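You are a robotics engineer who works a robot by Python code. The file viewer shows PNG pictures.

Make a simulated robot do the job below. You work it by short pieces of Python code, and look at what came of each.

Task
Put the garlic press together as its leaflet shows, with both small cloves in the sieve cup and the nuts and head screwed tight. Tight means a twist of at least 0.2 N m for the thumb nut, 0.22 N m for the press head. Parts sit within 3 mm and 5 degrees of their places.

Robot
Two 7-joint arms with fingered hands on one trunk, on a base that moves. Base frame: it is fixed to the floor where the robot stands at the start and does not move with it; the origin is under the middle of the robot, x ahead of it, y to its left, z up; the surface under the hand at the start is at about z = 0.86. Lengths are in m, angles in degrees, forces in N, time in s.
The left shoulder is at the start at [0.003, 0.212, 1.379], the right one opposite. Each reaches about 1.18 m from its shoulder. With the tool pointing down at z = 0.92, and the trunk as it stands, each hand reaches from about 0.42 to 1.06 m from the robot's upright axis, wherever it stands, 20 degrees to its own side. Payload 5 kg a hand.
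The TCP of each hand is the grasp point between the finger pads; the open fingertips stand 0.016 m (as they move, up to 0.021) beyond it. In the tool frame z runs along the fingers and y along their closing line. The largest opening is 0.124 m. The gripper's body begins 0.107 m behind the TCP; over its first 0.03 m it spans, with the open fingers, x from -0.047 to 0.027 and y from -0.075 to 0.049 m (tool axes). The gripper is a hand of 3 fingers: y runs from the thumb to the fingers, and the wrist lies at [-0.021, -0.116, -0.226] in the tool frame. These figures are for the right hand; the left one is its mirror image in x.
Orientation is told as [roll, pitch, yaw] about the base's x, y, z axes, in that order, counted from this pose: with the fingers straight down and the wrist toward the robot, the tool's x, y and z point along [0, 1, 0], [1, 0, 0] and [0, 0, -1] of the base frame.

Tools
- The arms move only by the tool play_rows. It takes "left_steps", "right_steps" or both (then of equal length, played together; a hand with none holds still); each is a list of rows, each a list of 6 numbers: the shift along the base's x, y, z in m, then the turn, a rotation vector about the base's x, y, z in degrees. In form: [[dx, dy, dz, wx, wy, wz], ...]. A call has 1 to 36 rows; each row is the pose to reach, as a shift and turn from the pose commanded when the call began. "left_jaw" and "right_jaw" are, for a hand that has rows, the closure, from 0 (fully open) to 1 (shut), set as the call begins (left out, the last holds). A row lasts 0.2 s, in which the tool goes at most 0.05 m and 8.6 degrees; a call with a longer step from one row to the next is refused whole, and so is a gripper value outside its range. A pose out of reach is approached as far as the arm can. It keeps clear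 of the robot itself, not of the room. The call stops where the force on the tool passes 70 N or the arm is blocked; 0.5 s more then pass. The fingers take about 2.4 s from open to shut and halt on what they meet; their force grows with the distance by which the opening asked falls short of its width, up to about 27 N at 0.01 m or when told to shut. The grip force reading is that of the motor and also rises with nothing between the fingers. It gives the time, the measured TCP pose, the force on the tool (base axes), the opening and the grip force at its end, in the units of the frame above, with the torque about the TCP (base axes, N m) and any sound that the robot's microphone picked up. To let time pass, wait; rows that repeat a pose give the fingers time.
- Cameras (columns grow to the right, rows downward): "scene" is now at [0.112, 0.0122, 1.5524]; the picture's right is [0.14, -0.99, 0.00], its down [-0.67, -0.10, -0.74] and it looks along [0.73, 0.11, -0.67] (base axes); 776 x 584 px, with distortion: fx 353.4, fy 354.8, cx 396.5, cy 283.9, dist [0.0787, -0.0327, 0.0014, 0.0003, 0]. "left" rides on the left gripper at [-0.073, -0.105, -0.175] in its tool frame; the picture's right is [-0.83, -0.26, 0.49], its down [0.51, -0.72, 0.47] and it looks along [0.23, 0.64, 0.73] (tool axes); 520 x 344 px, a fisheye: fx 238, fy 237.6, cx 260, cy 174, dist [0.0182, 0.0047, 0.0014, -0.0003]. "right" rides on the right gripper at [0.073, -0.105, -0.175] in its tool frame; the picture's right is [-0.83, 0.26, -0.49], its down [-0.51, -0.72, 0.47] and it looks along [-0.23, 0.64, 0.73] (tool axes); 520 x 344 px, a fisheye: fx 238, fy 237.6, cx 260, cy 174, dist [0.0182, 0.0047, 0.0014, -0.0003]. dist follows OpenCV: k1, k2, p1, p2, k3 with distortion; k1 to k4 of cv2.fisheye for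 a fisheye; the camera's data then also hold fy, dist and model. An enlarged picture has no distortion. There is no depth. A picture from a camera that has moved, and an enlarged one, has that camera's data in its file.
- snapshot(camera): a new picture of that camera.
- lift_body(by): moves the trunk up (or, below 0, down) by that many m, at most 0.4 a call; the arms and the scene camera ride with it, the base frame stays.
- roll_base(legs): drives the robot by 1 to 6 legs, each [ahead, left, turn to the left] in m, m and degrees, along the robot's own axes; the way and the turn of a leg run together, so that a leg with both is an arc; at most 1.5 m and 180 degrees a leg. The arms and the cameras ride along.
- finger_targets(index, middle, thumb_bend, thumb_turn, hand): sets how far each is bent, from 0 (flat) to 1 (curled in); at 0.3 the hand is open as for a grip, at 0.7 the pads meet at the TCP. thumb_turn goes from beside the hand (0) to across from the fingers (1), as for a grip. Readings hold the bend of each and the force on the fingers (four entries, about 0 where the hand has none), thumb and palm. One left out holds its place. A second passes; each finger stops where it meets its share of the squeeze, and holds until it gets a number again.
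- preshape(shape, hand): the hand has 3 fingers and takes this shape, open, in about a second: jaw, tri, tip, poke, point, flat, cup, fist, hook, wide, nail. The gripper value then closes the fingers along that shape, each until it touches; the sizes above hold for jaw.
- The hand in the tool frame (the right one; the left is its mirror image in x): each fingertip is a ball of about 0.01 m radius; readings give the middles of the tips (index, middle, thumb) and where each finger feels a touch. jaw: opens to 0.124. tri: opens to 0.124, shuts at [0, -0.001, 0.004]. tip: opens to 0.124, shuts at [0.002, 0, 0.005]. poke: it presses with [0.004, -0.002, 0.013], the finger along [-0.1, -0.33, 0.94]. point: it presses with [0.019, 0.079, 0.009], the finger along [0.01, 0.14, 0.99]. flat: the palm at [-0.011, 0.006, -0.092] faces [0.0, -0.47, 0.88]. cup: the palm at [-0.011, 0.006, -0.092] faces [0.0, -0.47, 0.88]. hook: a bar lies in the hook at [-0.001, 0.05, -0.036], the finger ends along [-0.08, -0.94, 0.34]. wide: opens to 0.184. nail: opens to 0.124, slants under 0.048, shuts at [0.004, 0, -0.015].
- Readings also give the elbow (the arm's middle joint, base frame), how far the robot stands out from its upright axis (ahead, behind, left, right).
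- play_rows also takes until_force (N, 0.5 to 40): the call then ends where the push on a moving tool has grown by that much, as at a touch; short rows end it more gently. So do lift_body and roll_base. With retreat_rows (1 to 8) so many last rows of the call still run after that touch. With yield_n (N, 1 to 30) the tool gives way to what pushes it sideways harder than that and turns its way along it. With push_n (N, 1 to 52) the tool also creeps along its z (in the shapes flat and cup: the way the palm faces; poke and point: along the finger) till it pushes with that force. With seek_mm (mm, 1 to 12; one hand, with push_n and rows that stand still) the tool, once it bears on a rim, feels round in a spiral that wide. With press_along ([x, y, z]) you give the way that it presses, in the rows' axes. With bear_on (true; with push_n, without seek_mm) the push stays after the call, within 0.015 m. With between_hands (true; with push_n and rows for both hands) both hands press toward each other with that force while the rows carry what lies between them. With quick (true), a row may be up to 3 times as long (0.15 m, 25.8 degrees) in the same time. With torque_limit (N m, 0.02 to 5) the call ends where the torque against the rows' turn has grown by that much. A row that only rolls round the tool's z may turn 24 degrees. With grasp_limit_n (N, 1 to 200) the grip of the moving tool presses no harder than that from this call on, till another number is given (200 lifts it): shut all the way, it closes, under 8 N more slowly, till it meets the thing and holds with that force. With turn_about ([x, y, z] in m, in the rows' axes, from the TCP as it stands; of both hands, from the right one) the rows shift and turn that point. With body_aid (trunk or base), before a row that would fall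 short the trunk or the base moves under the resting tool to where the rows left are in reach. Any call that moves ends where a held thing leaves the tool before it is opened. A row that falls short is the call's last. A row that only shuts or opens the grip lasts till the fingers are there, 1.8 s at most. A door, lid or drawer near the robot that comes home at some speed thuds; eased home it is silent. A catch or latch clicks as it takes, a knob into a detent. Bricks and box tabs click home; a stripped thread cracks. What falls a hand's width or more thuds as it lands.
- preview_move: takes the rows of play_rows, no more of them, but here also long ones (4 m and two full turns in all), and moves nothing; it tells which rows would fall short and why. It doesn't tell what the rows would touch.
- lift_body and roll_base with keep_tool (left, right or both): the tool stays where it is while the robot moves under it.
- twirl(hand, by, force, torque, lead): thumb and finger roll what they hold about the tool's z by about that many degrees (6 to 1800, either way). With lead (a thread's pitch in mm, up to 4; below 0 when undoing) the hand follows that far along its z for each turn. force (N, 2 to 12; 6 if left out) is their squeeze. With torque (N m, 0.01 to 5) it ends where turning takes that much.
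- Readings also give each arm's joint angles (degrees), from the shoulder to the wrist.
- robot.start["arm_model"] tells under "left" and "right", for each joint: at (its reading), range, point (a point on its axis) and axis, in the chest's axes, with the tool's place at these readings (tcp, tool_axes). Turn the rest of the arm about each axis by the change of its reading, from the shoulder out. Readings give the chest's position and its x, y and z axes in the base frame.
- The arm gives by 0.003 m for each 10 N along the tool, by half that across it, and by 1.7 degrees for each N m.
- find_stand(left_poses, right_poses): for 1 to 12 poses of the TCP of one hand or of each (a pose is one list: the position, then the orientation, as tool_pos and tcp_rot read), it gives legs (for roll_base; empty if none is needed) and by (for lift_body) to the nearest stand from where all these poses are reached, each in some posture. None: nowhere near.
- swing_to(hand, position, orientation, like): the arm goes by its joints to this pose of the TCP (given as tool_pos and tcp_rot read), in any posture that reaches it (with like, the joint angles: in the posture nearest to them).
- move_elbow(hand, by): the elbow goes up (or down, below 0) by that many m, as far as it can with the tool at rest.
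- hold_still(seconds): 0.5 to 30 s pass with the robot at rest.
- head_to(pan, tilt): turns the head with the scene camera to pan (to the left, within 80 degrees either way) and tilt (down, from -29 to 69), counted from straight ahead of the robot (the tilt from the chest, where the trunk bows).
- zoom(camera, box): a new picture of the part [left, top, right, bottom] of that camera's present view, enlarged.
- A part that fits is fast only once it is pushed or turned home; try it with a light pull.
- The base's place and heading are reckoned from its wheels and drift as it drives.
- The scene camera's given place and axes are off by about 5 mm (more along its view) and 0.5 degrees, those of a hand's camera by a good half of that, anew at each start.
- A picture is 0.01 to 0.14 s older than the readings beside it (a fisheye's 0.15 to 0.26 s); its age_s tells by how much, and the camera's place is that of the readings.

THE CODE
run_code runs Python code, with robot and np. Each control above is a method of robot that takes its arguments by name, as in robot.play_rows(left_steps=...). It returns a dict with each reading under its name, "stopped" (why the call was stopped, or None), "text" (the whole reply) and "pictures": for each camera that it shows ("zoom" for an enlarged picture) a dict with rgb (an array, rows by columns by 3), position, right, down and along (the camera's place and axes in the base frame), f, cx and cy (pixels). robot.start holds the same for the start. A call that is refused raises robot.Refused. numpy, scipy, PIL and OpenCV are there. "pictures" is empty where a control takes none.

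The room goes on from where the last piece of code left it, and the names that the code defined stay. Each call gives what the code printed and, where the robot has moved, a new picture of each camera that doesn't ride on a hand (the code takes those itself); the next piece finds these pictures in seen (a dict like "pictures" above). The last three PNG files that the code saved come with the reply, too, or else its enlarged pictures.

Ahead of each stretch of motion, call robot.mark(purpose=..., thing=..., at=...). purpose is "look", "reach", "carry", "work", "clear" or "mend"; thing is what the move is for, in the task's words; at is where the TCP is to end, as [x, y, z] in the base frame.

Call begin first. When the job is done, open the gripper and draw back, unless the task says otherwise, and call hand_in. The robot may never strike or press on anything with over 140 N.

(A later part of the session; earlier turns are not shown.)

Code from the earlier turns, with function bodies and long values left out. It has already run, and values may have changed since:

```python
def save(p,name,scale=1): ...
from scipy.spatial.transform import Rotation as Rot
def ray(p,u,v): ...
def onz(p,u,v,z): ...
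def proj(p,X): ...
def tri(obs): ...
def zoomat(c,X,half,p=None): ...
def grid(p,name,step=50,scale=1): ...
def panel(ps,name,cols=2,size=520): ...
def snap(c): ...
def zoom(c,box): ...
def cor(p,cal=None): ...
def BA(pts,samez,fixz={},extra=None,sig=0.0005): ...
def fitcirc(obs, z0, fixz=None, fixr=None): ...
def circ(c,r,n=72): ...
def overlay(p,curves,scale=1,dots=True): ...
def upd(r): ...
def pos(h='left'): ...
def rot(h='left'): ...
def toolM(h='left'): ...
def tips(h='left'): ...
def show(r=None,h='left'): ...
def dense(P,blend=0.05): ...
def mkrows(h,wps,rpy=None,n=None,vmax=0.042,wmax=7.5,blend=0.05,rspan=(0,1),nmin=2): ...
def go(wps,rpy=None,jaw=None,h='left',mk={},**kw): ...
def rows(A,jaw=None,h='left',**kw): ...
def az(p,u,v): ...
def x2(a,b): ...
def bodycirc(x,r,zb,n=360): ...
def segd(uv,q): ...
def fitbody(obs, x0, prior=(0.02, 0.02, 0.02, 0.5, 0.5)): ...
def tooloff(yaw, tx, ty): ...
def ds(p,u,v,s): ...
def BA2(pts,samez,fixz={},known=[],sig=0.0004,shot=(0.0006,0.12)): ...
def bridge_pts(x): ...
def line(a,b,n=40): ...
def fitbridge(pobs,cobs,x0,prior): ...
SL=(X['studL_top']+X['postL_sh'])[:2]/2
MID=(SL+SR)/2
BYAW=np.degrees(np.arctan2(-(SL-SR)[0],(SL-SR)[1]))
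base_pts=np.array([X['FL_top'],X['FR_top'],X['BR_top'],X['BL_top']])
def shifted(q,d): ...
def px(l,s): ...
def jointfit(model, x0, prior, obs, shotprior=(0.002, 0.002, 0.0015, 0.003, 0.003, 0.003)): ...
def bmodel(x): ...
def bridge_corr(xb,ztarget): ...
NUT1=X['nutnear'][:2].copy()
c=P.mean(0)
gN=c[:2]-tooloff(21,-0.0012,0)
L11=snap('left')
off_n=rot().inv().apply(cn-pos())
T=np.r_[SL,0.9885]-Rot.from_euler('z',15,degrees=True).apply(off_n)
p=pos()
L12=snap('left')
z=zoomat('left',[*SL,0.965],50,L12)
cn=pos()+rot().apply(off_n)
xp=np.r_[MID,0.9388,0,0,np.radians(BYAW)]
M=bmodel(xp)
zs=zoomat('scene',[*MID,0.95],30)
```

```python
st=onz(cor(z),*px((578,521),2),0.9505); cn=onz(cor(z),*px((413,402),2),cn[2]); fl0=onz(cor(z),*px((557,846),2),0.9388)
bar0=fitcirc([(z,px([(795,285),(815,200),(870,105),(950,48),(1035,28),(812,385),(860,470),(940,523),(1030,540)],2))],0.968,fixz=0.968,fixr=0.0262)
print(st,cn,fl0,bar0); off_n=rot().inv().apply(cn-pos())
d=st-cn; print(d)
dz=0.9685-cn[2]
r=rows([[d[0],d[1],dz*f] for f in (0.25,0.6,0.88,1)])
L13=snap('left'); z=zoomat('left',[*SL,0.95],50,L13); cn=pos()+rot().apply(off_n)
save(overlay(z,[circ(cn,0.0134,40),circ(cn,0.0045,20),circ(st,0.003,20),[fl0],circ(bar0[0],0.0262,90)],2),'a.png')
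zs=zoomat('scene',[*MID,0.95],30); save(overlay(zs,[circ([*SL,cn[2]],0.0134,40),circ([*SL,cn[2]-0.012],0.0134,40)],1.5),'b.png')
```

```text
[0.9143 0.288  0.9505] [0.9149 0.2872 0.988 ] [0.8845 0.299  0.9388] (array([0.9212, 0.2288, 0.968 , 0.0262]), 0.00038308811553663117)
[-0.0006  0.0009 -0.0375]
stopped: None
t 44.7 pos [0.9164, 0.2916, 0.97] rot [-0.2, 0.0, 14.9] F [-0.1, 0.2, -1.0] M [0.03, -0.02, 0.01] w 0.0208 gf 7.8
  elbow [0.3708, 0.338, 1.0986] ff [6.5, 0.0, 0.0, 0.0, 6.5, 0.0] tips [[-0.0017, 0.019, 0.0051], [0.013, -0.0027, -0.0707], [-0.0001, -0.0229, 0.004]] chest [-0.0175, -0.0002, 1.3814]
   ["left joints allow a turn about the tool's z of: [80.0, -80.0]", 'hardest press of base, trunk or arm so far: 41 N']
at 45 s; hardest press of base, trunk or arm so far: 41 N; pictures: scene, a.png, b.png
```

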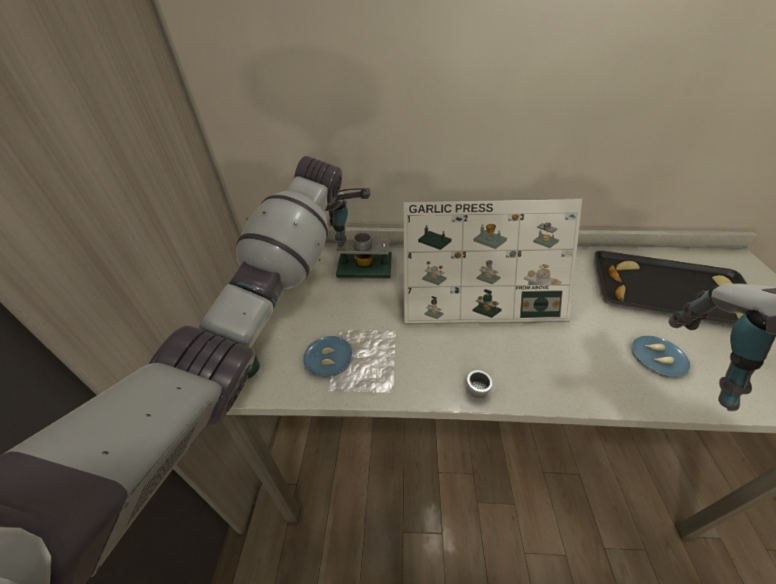

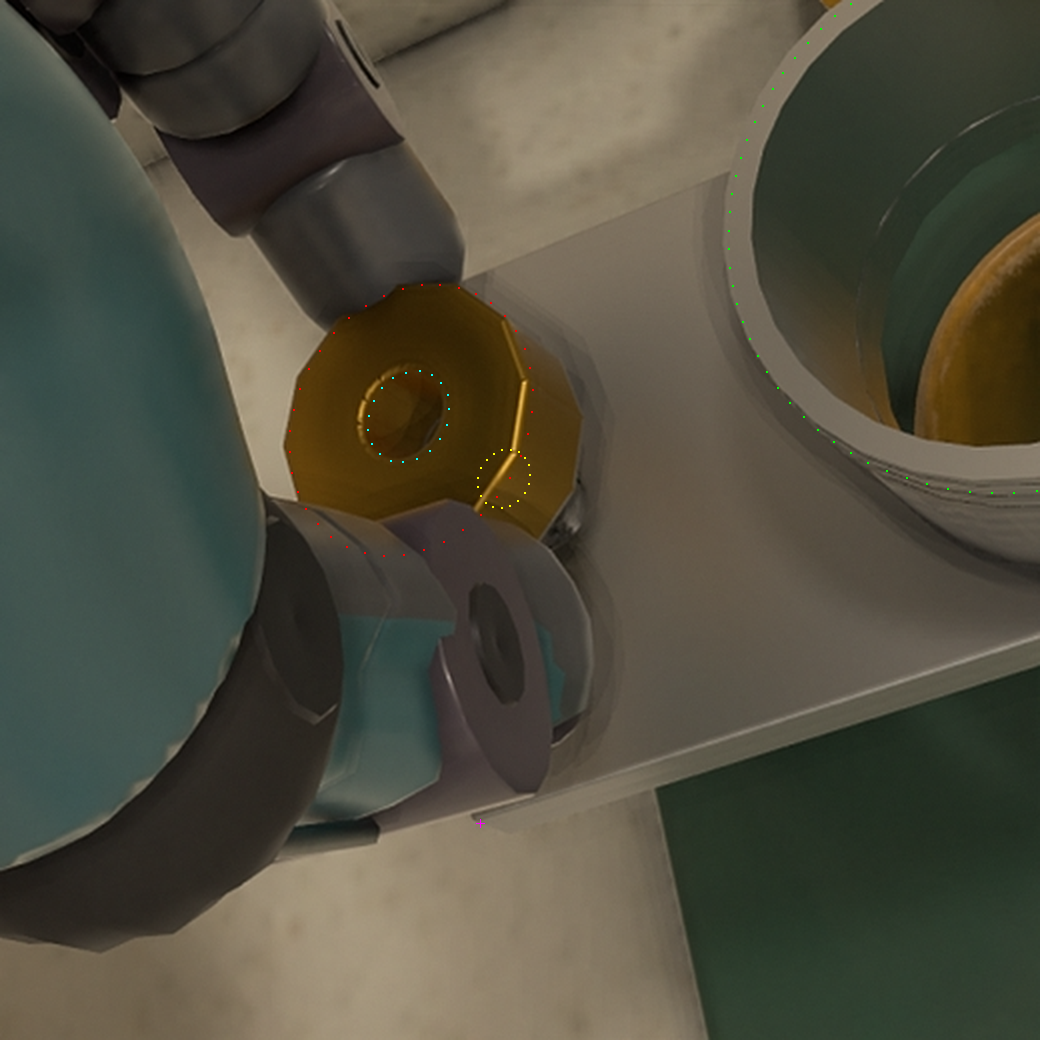

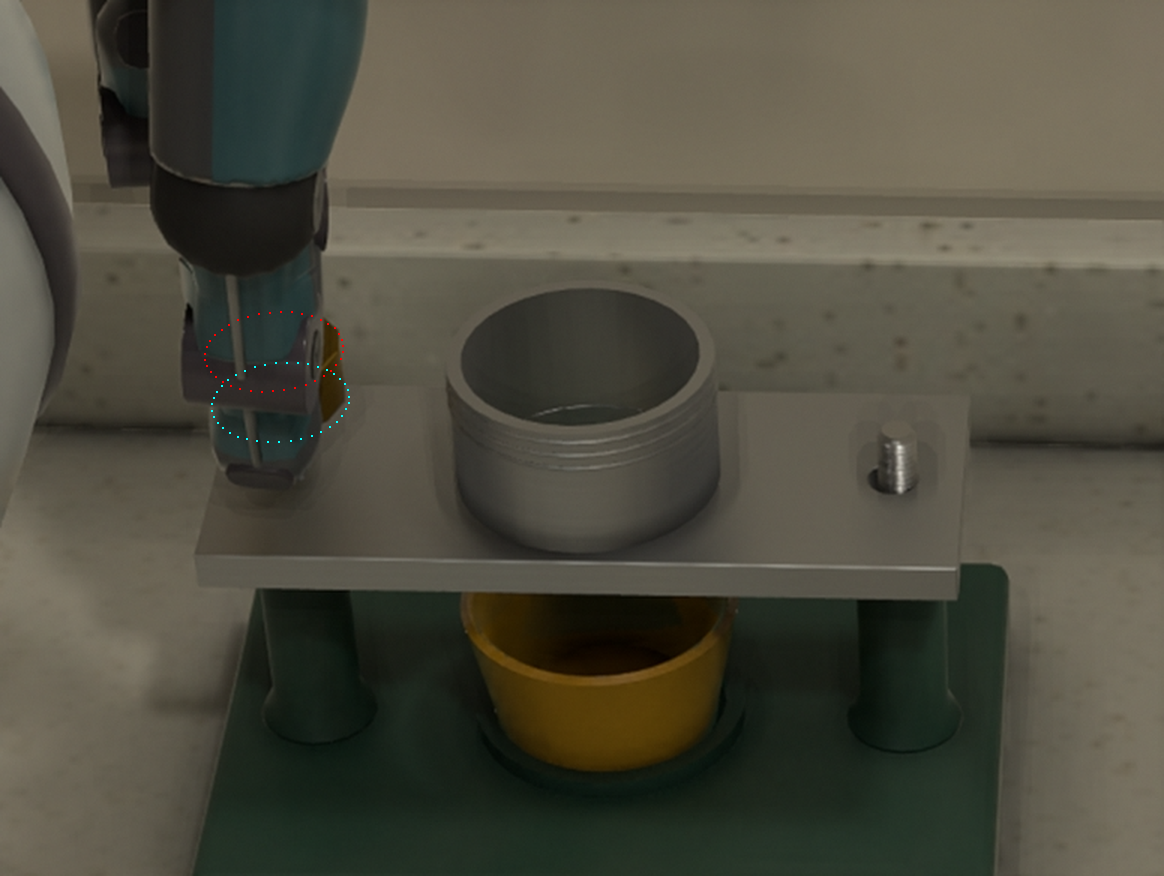

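```python
fl1=onz(cor(z),*px((472,817),2),0.9388)
bar1=fitcirc([(z,px([(724,240),(740,150),(790,55),(850,2),(745,335),(800,425),(880,470),(980,482),(1035,480)],2))],0.968,fixz=0.968,fixr=0.0262)
cn=onz(cor(z),*px((402,413),2),cn[2]); sh=((fl1-fl0)[:2]+(bar1[0]-bar0[0])[:2])/2
print(fl1-fl0,bar1[0]-bar0[0],cn); d=st[:2]+sh-cn[:2]; print('d',d)
r=rows([[d[0],d[1],-dz] for dz in (0.001,0.003,0.005,0.007,0.009,0.011,0.013)],until_force=3)
L13=snap('left'); z=zoomat('left',[*SL,0.95],50,L13); cn=pos()+rot().apply(off_n); print(cn)
save(overlay(z,[circ(cn,0.0134,40),circ(cn,0.0045,20),circ(st,0.003,20),[fl0],circ(bar0[0],0.0262,90)],2),'a.png')
zs=zoomat('scene',[*MID,0.95],30); save(overlay(zs,[circ([*SL,cn[2]],0.0134,40),circ([*SL,cn[2]-0.012],0.0134,40)],1.5),'b.png')
```

```text
[0.0008 0.0009 0.    ] [0.0005 0.0004 0.     0.    ] [0.9158 0.2899 0.968 ]
d [-0.0009 -0.0012]
stopped: stopped in row 7 (left hand): the force on the tool changed by as much as was asked; the commanded pose now lies on the row's line, as far along as the tool got
t 46.8 pos [0.9163, 0.2892, 0.9613] rot [-0.2, 0.0, 14.9] F [0.7, 1.5, -1.4] M [0.0, 0.01, -0.01] w 0.02 gf 8.3
  elbow [0.3682, 0.3364, 1.0915] ff [7.8, 0.0, 0.0, 0.1, 7.3, 0.0] tips [[-0.0025, 0.0201, 0.0062], [0.0124, -0.0022, -0.071], [-0.0012, -0.0212, 0.0042]] chest [-0.0174, -0.0002, 1.3813]
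   ["left joints allow a turn about the tool's z of: [80.0, -80.0]", 'hardest press of base, trunk or arm so far: 41 N', "stopped in row 7 (left hand): the force on the tool changed by as much as was asked; the commanded pose now lies on the row's line, as far along as the tool got"]
[0.9152 0.2869 0.9593]
at 47 s; hardest press of base, trunk or arm so far: 41 N; pictures: scene, a.png, b.png
```

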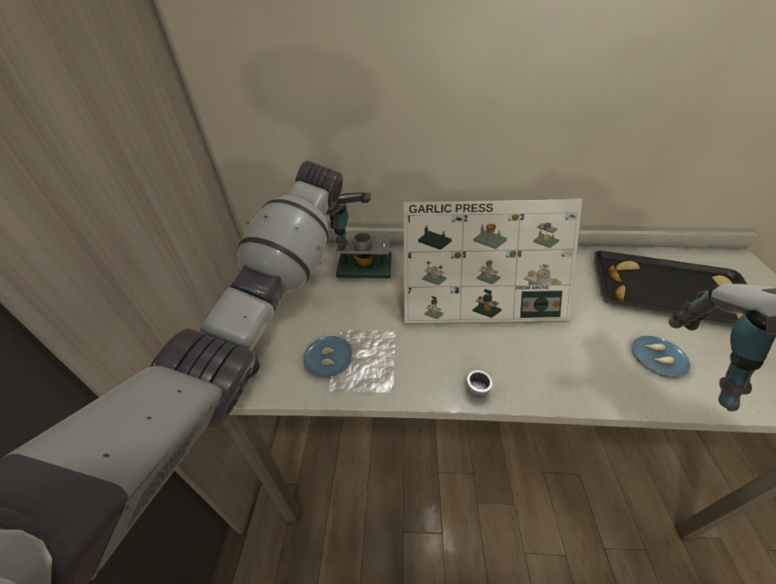

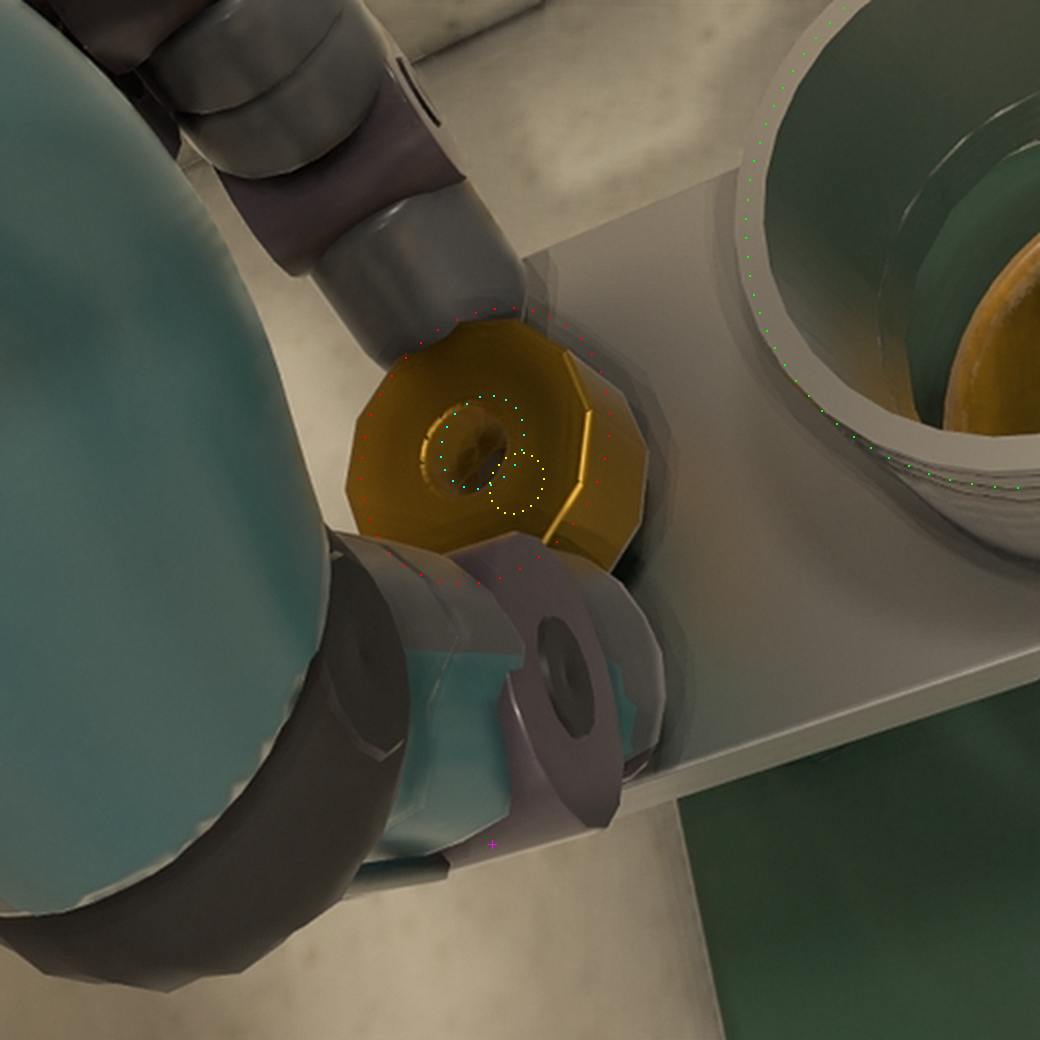

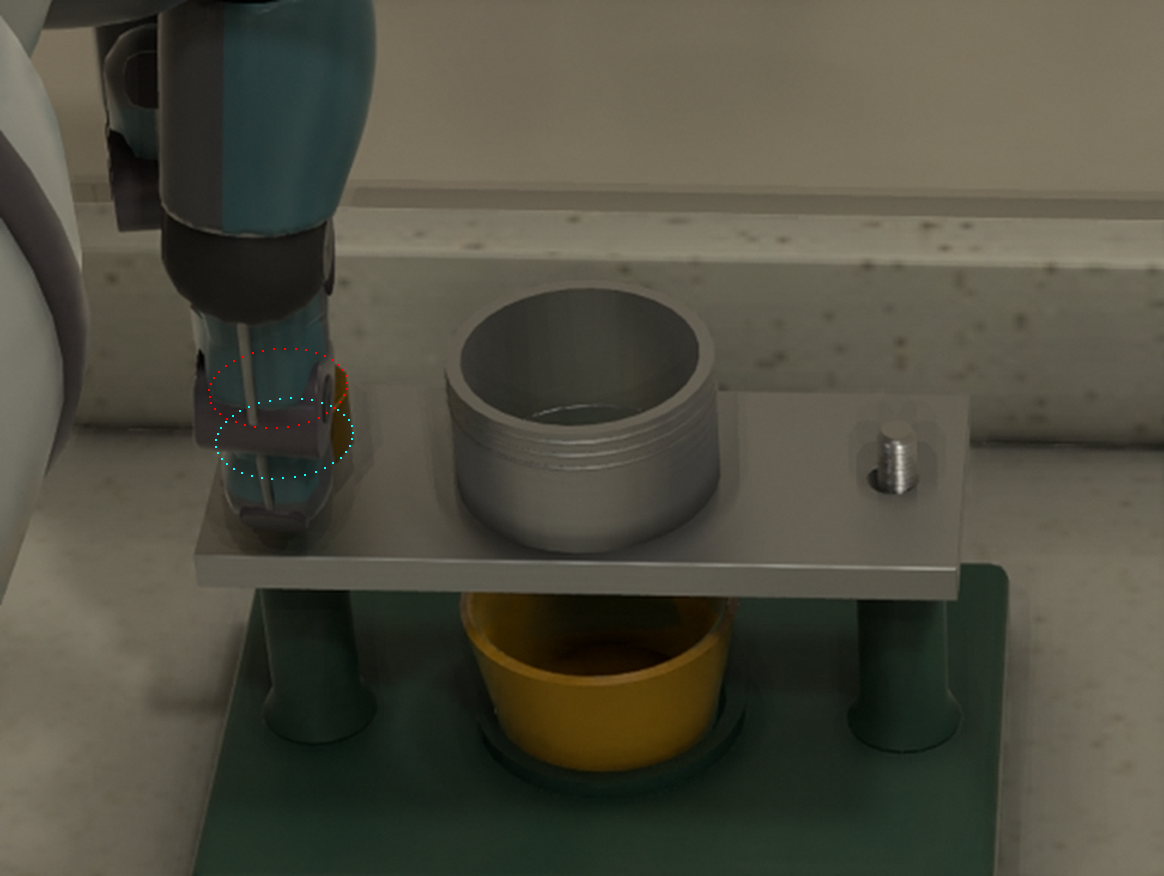

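```python
robot.mark(purpose='work',thing='thumb nut',at=[0.9163,0.2892,0.957])
r=upd(robot.twirl(hand='left',by=540,force=6,torque=0.08,lead=1.25)); show(r)
def looknut(S,name1='a.png',name2='b.png',zz=None):
    L=snap('left'); z=zoomat('left',[*S,0.95],50,L); save(z,name1,2)
    zs=zoomat('scene',[*MID,0.93],30); zz=zz or 0.9548
    save(overlay(zs,[circ([*S,zz],0.0134,40),circ([*S,zz-0.012],0.0134,40),base_pts],1.5),name2); return z,zs
z,zs=looknut(SL)
```

```text
stopped: None
t 77.0 pos [0.9147, 0.2899, 0.9618] rot [-0.2, 0.0, 14.9] F [0.5, 0.1, -0.1] M [0.03, -0.02, 0.03] w 0.0295 gf 0.0
  elbow [0.3668, 0.3363, 1.0927] ff [0.0, 0.1, 0.1, 0.0, 0.0, 0.0] tips [[-0.0017, 0.0254, 0.0059], [0.0127, -0.0031, -0.0626], [0.0, -0.027, 0.004]] chest [-0.0176, -0.0003, 1.3814]
   ['hardest press of base, trunk or arm so far: 41 N', 'fingers rolled: 539.0', 'strokes: 15']
at 77 s; hardest press of base, trunk or arm so far: 41 N; pictures: scene, a.png, b.png
```

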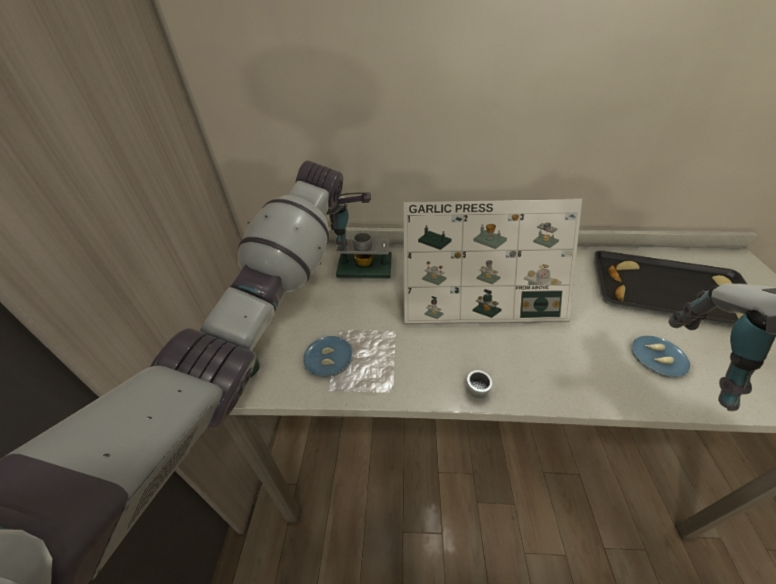

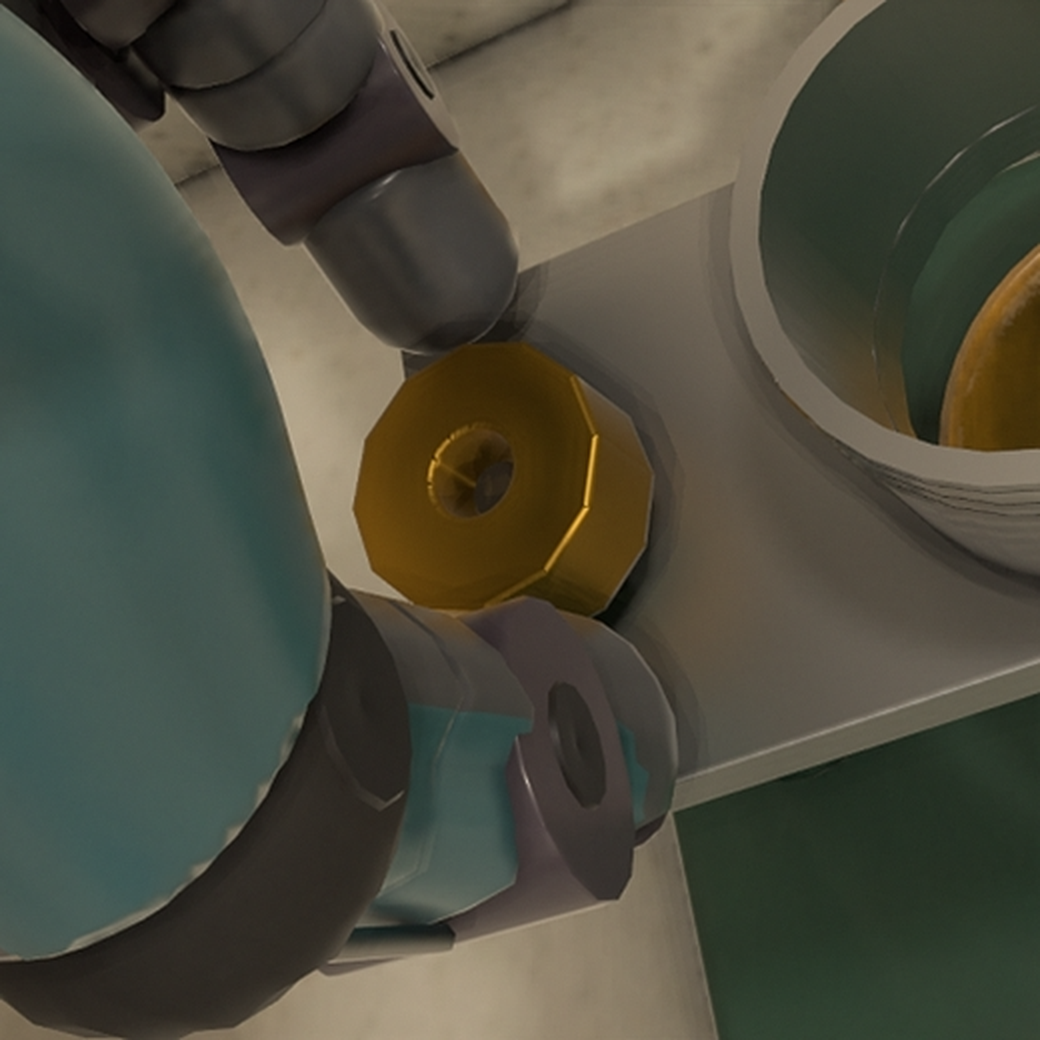

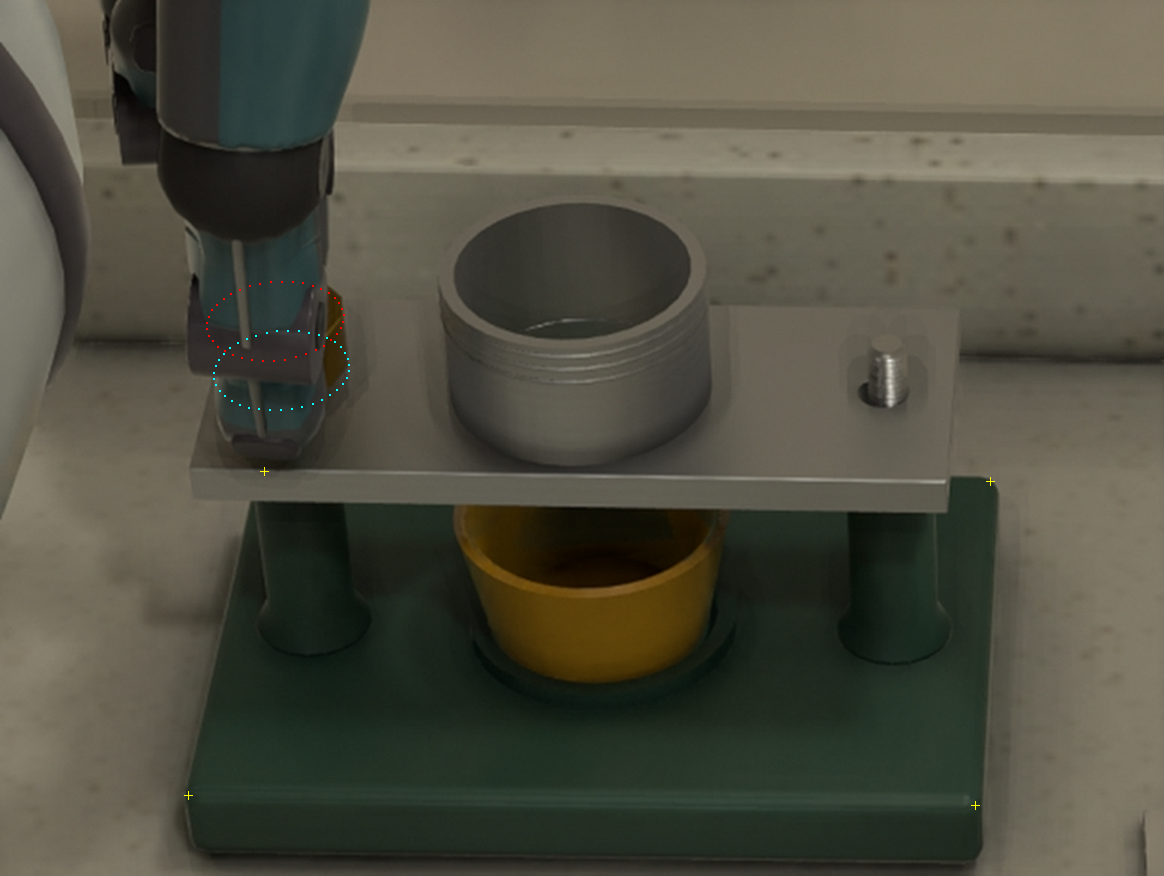

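```python
def axis_z(p,uv,xy):
    o,d=ray(cor(p),*uv); t=((np.array(xy)-o[:2])@d[:2])/(d[:2]@d[:2]); P=o+d*t; return P[2],np.linalg.norm(P[:2]-xy)
bar2=fitcirc([(z,px([(731,230),(748,135),(790,55),(843,2),(752,335),(800,420),(880,468),(980,485),(1035,483)],2))],0.968,fixz=0.968,fixr=0.0262)
s2=st[:2]+(bar2[0]-bar0[0])[:2]; print(bar2,s2,axis_z(z,px((471,470),2),s2))
print(r['text'])
```

```text
(array([0.9217, 0.2297, 0.968 , 0.0262]), 0.00027761300531066506) [0.9148 0.289 ] (np.float64(0.9563120886515304), np.float64(0.0003969695315882265))
time: 77.0
left_tool_pos: [0.9147, 0.2899, 0.9618]
left_tcp_rot: [-0.2, 0.0, 14.9]
left_contact_force: [0.5, 0.1, -0.1]
left_moment: [0.03, -0.02, 0.03]
left_grip_width: 0.0295
left_grasp_force: 0.0
left_shape: tip
left_bend: [0.59, 0.96, 0.6, 1.0]
left_finger forces: [0.0, 0.1, 0.1, 0.0, 0.0, 0.0]
left_fingertips: [[-0.0017, 0.0254, 0.0059], [0.0127, -0.0031, -0.0626], [0.0, -0.027, 0.004]]
left_joint angles: [54.4, 16.3, -19.0, 63.3, 11.1, -72.3, 24.4]
left_elbow: [0.3668, 0.3363, 1.0927]
right_tool_pos: [0.5196, -0.4007, 1.0901]
right_tcp_rot: [0.0, 0.0, 0.0]
right_contact_force: [-0.6, -0.8, 0.8]
right_moment: [-0.03, 0.03, -0.03]
right_grip_width: 0.1237
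right_grasp_force: 0.1
right_shape: jaw
right_bend: [0.3, 0.3, 0.3, 0.97]
right_finger forces: [0.0, 0.1, 0.1, 0.0, 0.1, 0.0]
right_fingertips: [[0.009, 0.071, 0.0039], [-0.0162, 0.0723, 0.0057], [0.0002, -0.0717, 0.0022]]
right_joint angles: [36.1, 86.9, -37.2, 129.7, 55.4, -59.6, 50.3]
right_elbow: [0.0514, -0.6857, 1.3514]
trunk travel left (down, up): [-0.564, -0.001]
robot x, y, heading: [-0.0001, 0.0001, -0.0]
stands out: [0.974, 0.26, 0.415, 0.772]
chest position: [-0.0176, -0.0003, 1.3814]
chest axes: [[0.9933, 0.0, -0.1152], [0.0, 1.0, 0.0], [0.1152, 0.0, 0.9933]]
head pan, tilt: [8.2, 42.4]
hardest press of base, trunk or arm so far: 41 N
fingers rolled: 539.0
strokes: 15
at 77 s; hardest press of base, trunk or arm so far: 41 N; pictures: none, as the robot has not moved
```

```python
r=rows([[0.0005,0,-0.002],[0.0005,0,-0.0035]])
r=upd(robot.twirl(hand='left',by=900,force=7,torque=0.1,lead=0.5)); show(r)
z,zs=looknut(SL)
```

```text
stopped: None
t 78.5 pos [0.9166, 0.2889, 0.9553] rot [-0.3, -0.1, 14.9] F [0.1, -0.5, 1.9] M [0.03, -0.02, 0.02] w 0.0317 gf 0.0
  elbow [0.3669, 0.3325, 1.0928] ff [1.5, 0.0, 0.1, 0.1, 0.1, 0.1] tips [[-0.0013, 0.0264, 0.005], [0.0128, -0.0049, -0.0569], [0.0, -0.027, 0.004]] chest [-0.0176, -0.0003, 1.3814]
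   ["left joints allow a turn about the tool's z of: [70.0, -70.0]", 'hardest press of base, trunk or arm so far: 41 N']
stopped: the twist at the wrist rose to the torque asked for
t 83.5 pos [0.9152, 0.289, 0.9555] rot [0.0, -0.5, 15.3] F [-0.4, -0.3, 2.1] M [0.01, -0.03, -0.04] w 0.0217 gf 0.0
  elbow [0.3679, 0.3343, 1.0908] ff [1.8, 0.0, 0.0, 0.0, 0.4, 0.0] tips [[-0.0117, 0.0209, 0.006], [0.0129, -0.0044, -0.06], [0.0108, -0.0242, 0.0049]] chest [-0.0178, -0.0005, 1.3814]
   ['hardest press of base, trunk or arm so far: 41 N', 'fingers rolled: 32.0', 'strokes: 1', 'stopped: the twist at the wrist rose to the torque asked for']
at 84 s; hardest press of base, trunk or arm so far: 41 N; pictures: scene, a.png, b.png
```

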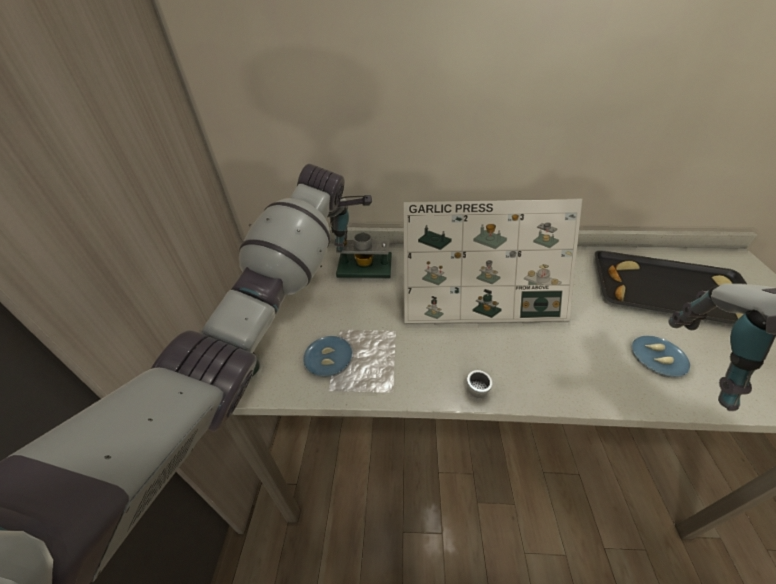

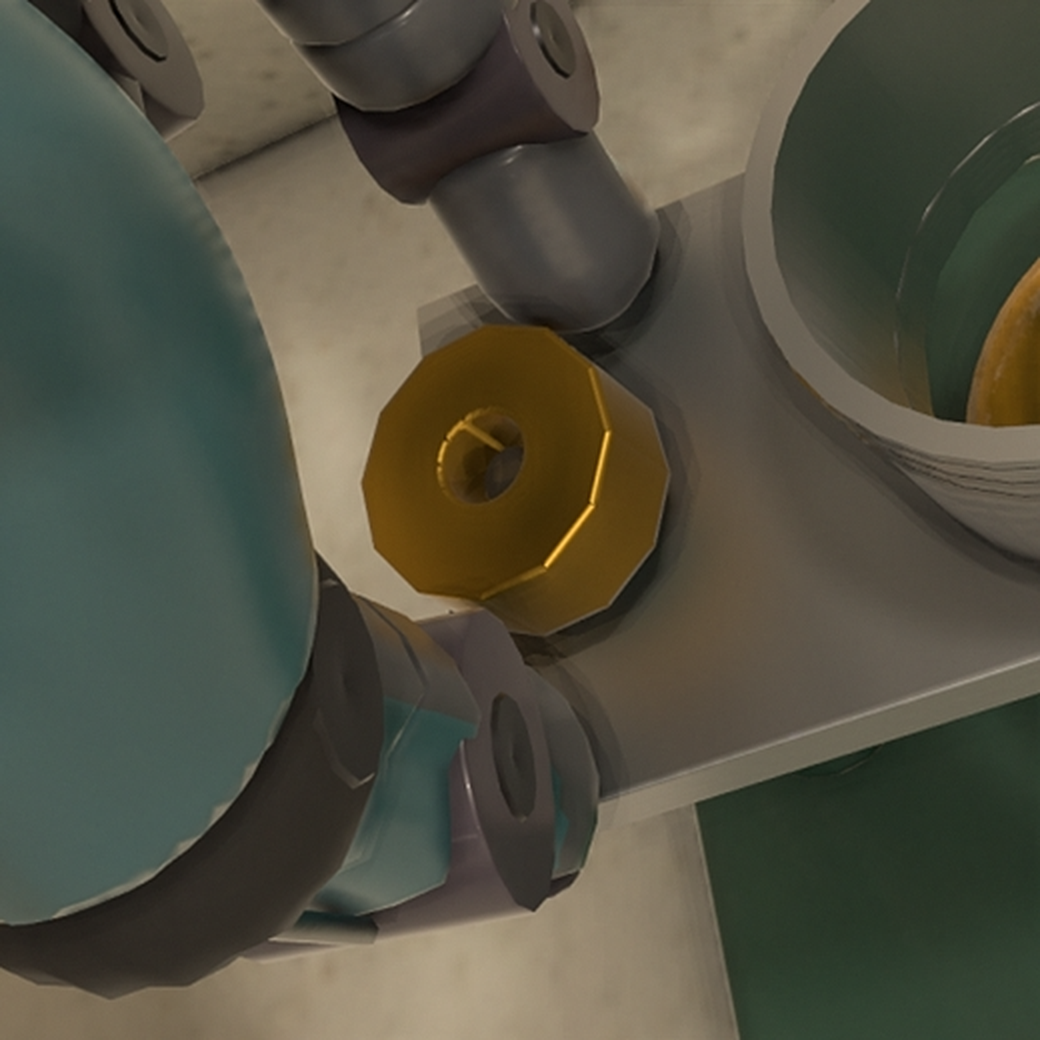

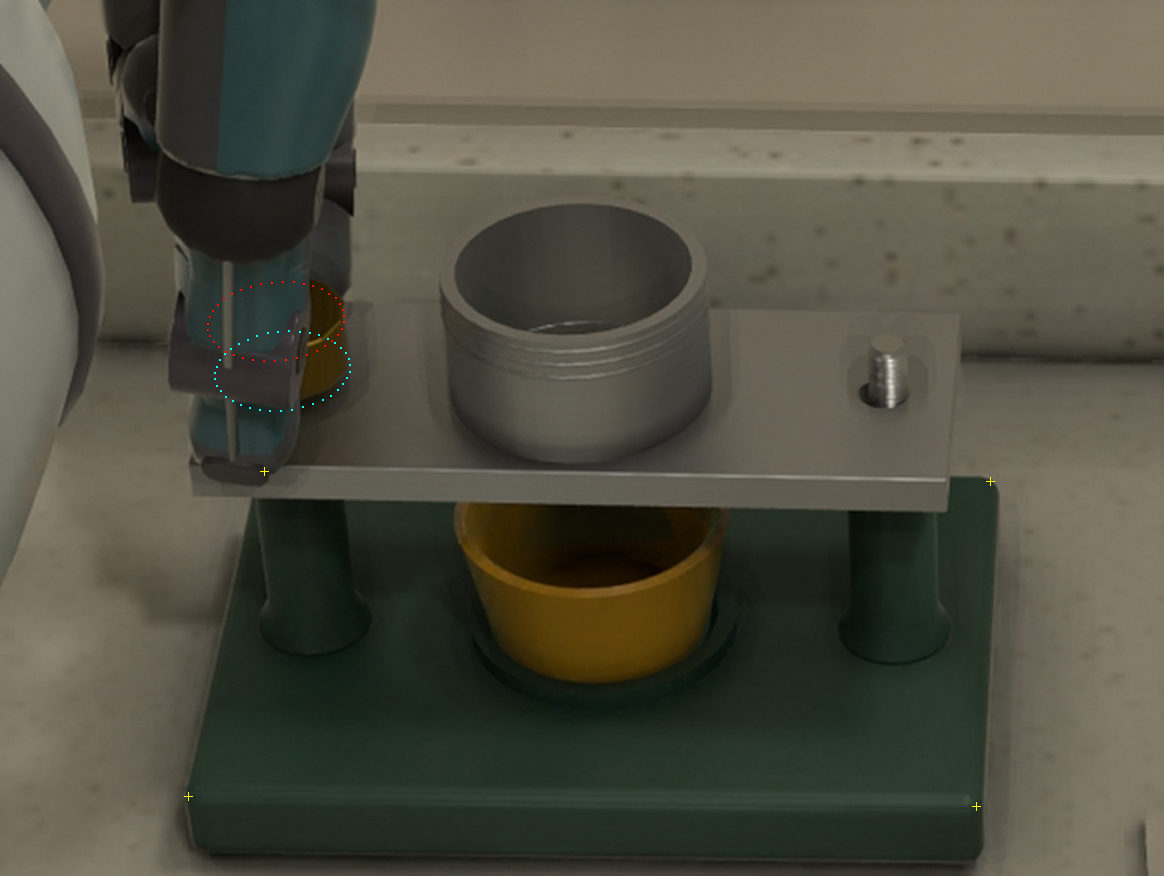

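```python
r=rows([[0,0,0.0015],[0,0,0.0028]])
```

```text
stopped: None
t 84.6 pos [0.9145, 0.2892, 0.9574] rot [0.1, -0.4, 15.3] F [-0.1, 1.0, 0.3] M [0.0, -0.01, 0.01] w 0.0333 gf 0.1
  elbow [0.3679, 0.3343, 1.0908] ff [0.0, 0.0, 0.0, 0.0, 0.0, 0.1] tips [[-0.0016, 0.0264, 0.0047], [0.0128, -0.0048, -0.0567], [0.0009, -0.0266, 0.0033]] chest [-0.0176, -0.0004, 1.3814]
   ["left joints allow a turn about the tool's z of: [70.0, -80.0]", 'hardest press of base, trunk or arm so far: 41 N']
at 85 s; hardest press of base, trunk or arm so far: 41 N; pictures: scene
```

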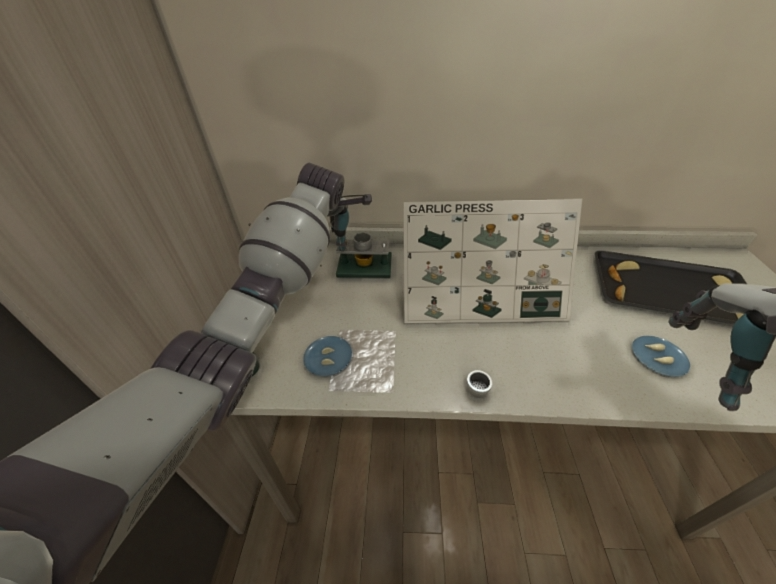

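```python
r=upd(robot.twirl(hand='left',by=720,force=7,torque=0.1,lead=0.2)); show(r)
z,zs=looknut(SL)
```

```text
stopped: the grip shut on nothing
t 138.1 pos [0.9153, 0.2889, 0.9696] rot [-0.6, 0.3, 44.5] F [-1.3, -0.4, 0.5] M [0.0, 0.01, -0.04] w 0.0041 gf 8.5
  elbow [0.3888, 0.2884, 1.103] ff [7.1, 0.1, 0.0, 0.1, 7.7, 0.0] tips [[-0.0031, 0.0107, 0.005], [0.0138, -0.0036, -0.0705], [0.0, -0.0103, 0.0031]] chest [-0.0177, -0.0004, 1.3814]
   ['hardest press of base, trunk or arm so far: 41 N', 'fingers rolled: 591.0', 'strokes: 16', 'stopped: the grip shut on nothing']
at 138 s; hardest press of base, trunk or arm so far: 41 N; pictures: scene, a.png, b.png
```

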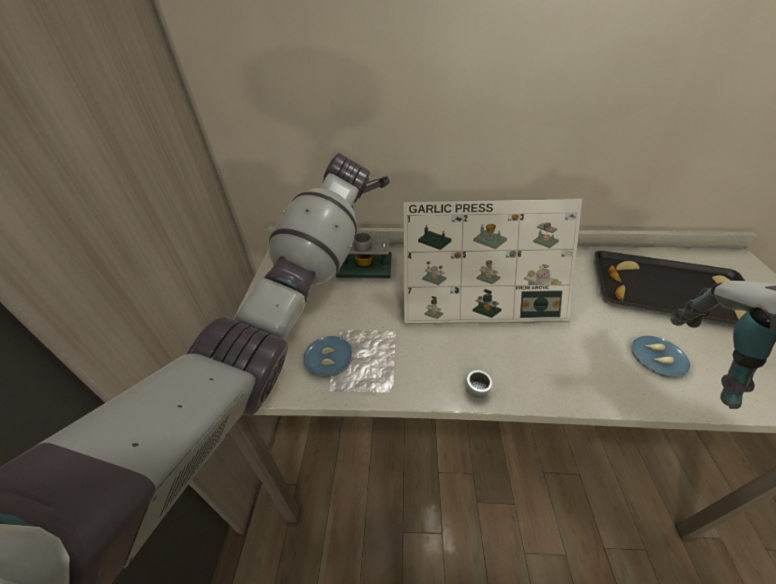

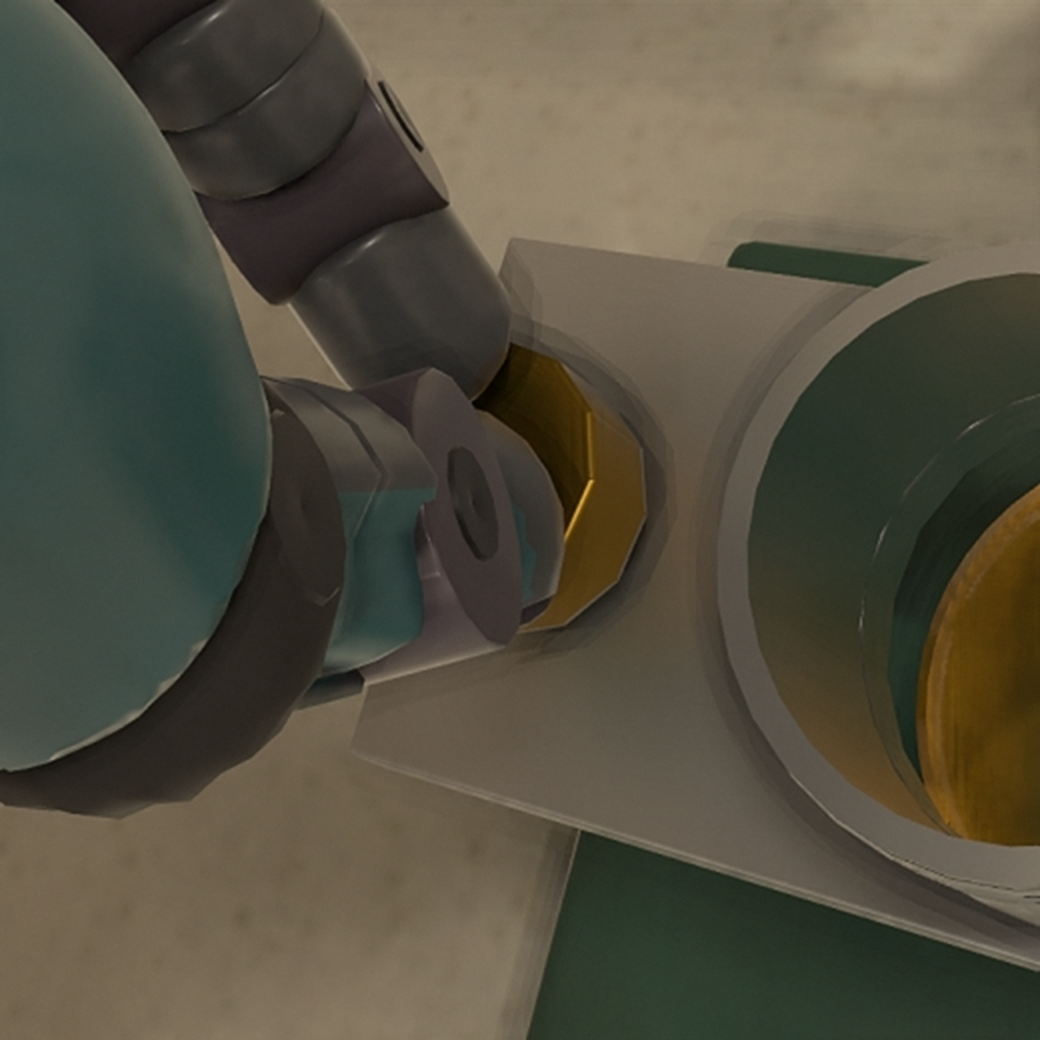

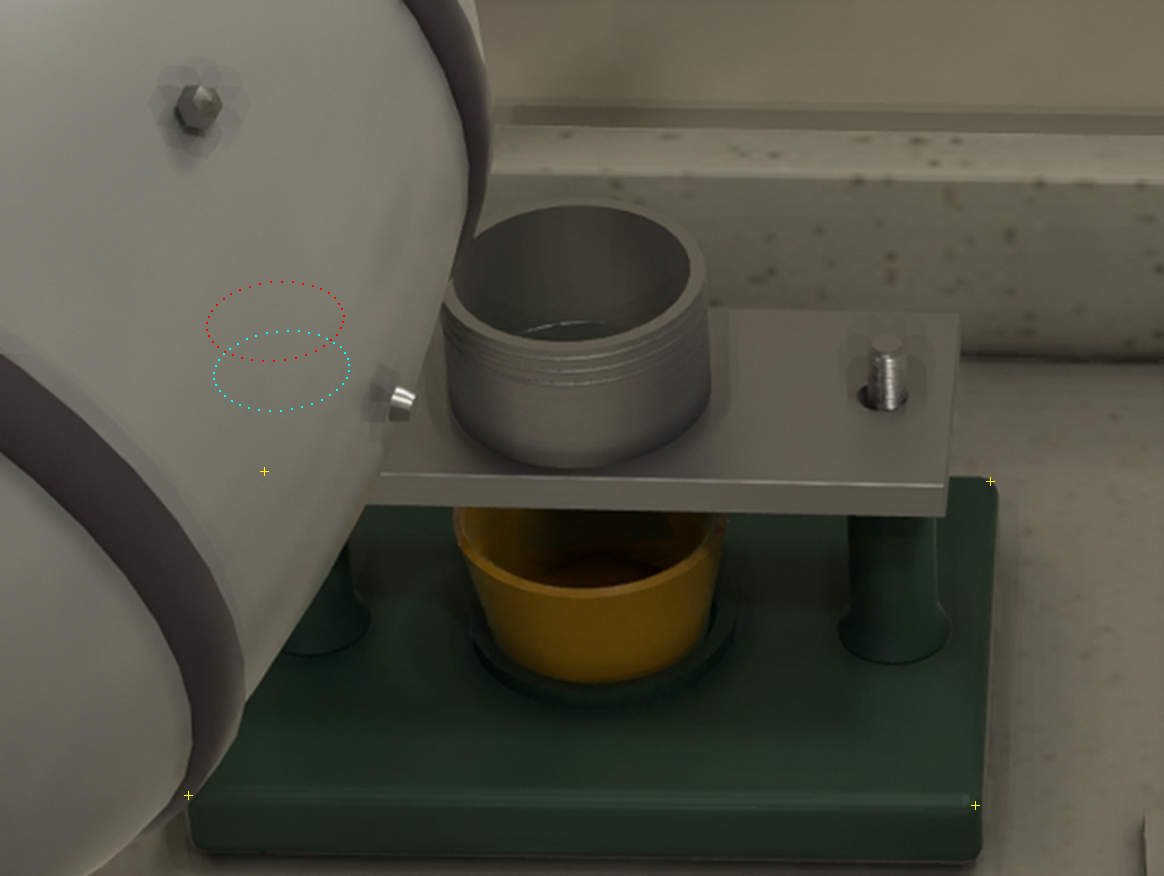

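```python
print(r['text'][-400:])
bar3=fitcirc([(z,px([(718,560),(735,460),(790,355),(870,288),(960,250),(1030,241),(735,680),(790,780),(880,855),(1000,890)],2))],0.968,fixz=0.968,fixr=0.0262); print(bar3)
s3=st[:2]+(bar3[0]-bar0[0])[:2]; print(s3)
for zz in (0.950,0.951,0.952,0.953,0.954,0.955,0.956):
    a=[np.linalg.norm(onz(cor(z),*px(v,2),zz)[:2]-s3) for v in [(590,412),(593,480),(568,540),(558,362)]]
    b=[np.linalg.norm(onz(cor(z),*px(v,2),zz-0.012)[:2]-s3) for v in [(641,447),(646,515),(621,577),(563,627)]]
    print(zz,np.array(a),np.array(b))
print('corners',onz(cor(z),*px((511,238),2),0.9388),onz(cor(z),*px((352,750),2),0.9388))
```

```text
trunk travel left (down, up): [-0.564, 0.0]
robot x, y, heading: [-0.0001, 0.0001, -0.0]
stands out: [0.969, 0.26, 0.366, 0.772]
chest position: [-0.0177, -0.0004, 1.3814]
chest axes: [[0.9934, 0.0, -0.1151], [0.0, 1.0, 0.0001], [0.1151, -0.0001, 0.9934]]
head pan, tilt: [8.2, 42.4]
hardest press of base, trunk or arm so far: 41 N
fingers rolled: 591.0
strokes: 16
stopped: the grip shut on nothing
(array([0.921 , 0.2296, 0.968 , 0.0262]), 0.00020663705766317534)
[0.9141 0.2889]
0.95 [0.0118 0.0106 0.0104 0.0135] [0.0121 0.0109 0.0109 0.0119]
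0.951 [0.012  0.0111 0.011  0.0134] [0.0123 0.0114 0.0114 0.0123]
0.952 [0.0123 0.0116 0.0116 0.0133] [0.0125 0.0119 0.012  0.0126]
0.953 [0.0125 0.0122 0.0122 0.0132] [0.0127 0.0124 0.0125 0.013 ]
0.954 [0.0128 0.0127 0.0128 0.0132] [0.013  0.0129 0.0131 0.0134]
0.955 [0.0132 0.0133 0.0134 0.0132] [0.0133 0.0134 0.0137 0.0139]
0.956 [0.0135 0.0138 0.014  0.0132] [0.0136 0.014  0.0142 0.0143]
corners [0.9418 0.307  0.9388] [0.8844 0.3003 0.9388]
at 138 s; hardest press of base, trunk or arm so far: 41 N; pictures: none, as the robot has not moved
```

```python
P=np.array([onz(cor(z),*px(v,2),0.955)[:2]-s3 for v in [(590,412),(593,480),(568,540),(558,362)]]); va=np.degrees(np.arctan2(P[:,1],P[:,0])); print(va,np.mod(va,30))
flat=(np.mod(va,30).mean()+15)%30; yw=flat+30*np.round((32-flat)/30); print('yaw',yw)
robot.mark(purpose='mend',thing='thumb nut',at=[*s3,0.957])
g=s3-tooloff(yw,-0.001,-0.001)
r=go([[g[0],g[1],0.972]],[0,0,yw],jaw=0.68,mk=dict(n=6))
L=snap('left'); z=zoomat('left',[*SL,0.95],50,L); save(overlay(z,[circ([*s3,0.955],0.0134,40),tips()],2),'a.png')
```

```text
[ -48.6119  -79.103  -105.9223  -18.743 ] [11.3881 10.897  14.0777 11.257 ]
yaw 26.904952938989513
stopped: None
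t 140.4 pos [0.9145, 0.2915, 0.9681] rot [-0.1, 0.0, 27.1] F [-0.4, -0.1, 0.2] M [0.01, 0.02, 0.0] w 0.0408 gf 0.1
  elbow [0.3718, 0.3155, 1.0958] ff [0.1, 0.0, 0.0, 0.1, 0.1, 0.1] tips [[-0.0011, 0.0288, 0.0048], [0.0116, -0.0045, -0.0571], [0.0006, -0.0303, 0.0021]] chest [-0.0175, -0.0003, 1.3814]
   ["left joints allow a turn about the tool's z of: [90.0, -60.0]", 'hardest press of base, trunk or arm so far: 41 N']
at 140 s; hardest press of base, trunk or arm so far: 41 N; pictures: scene, a.png
```

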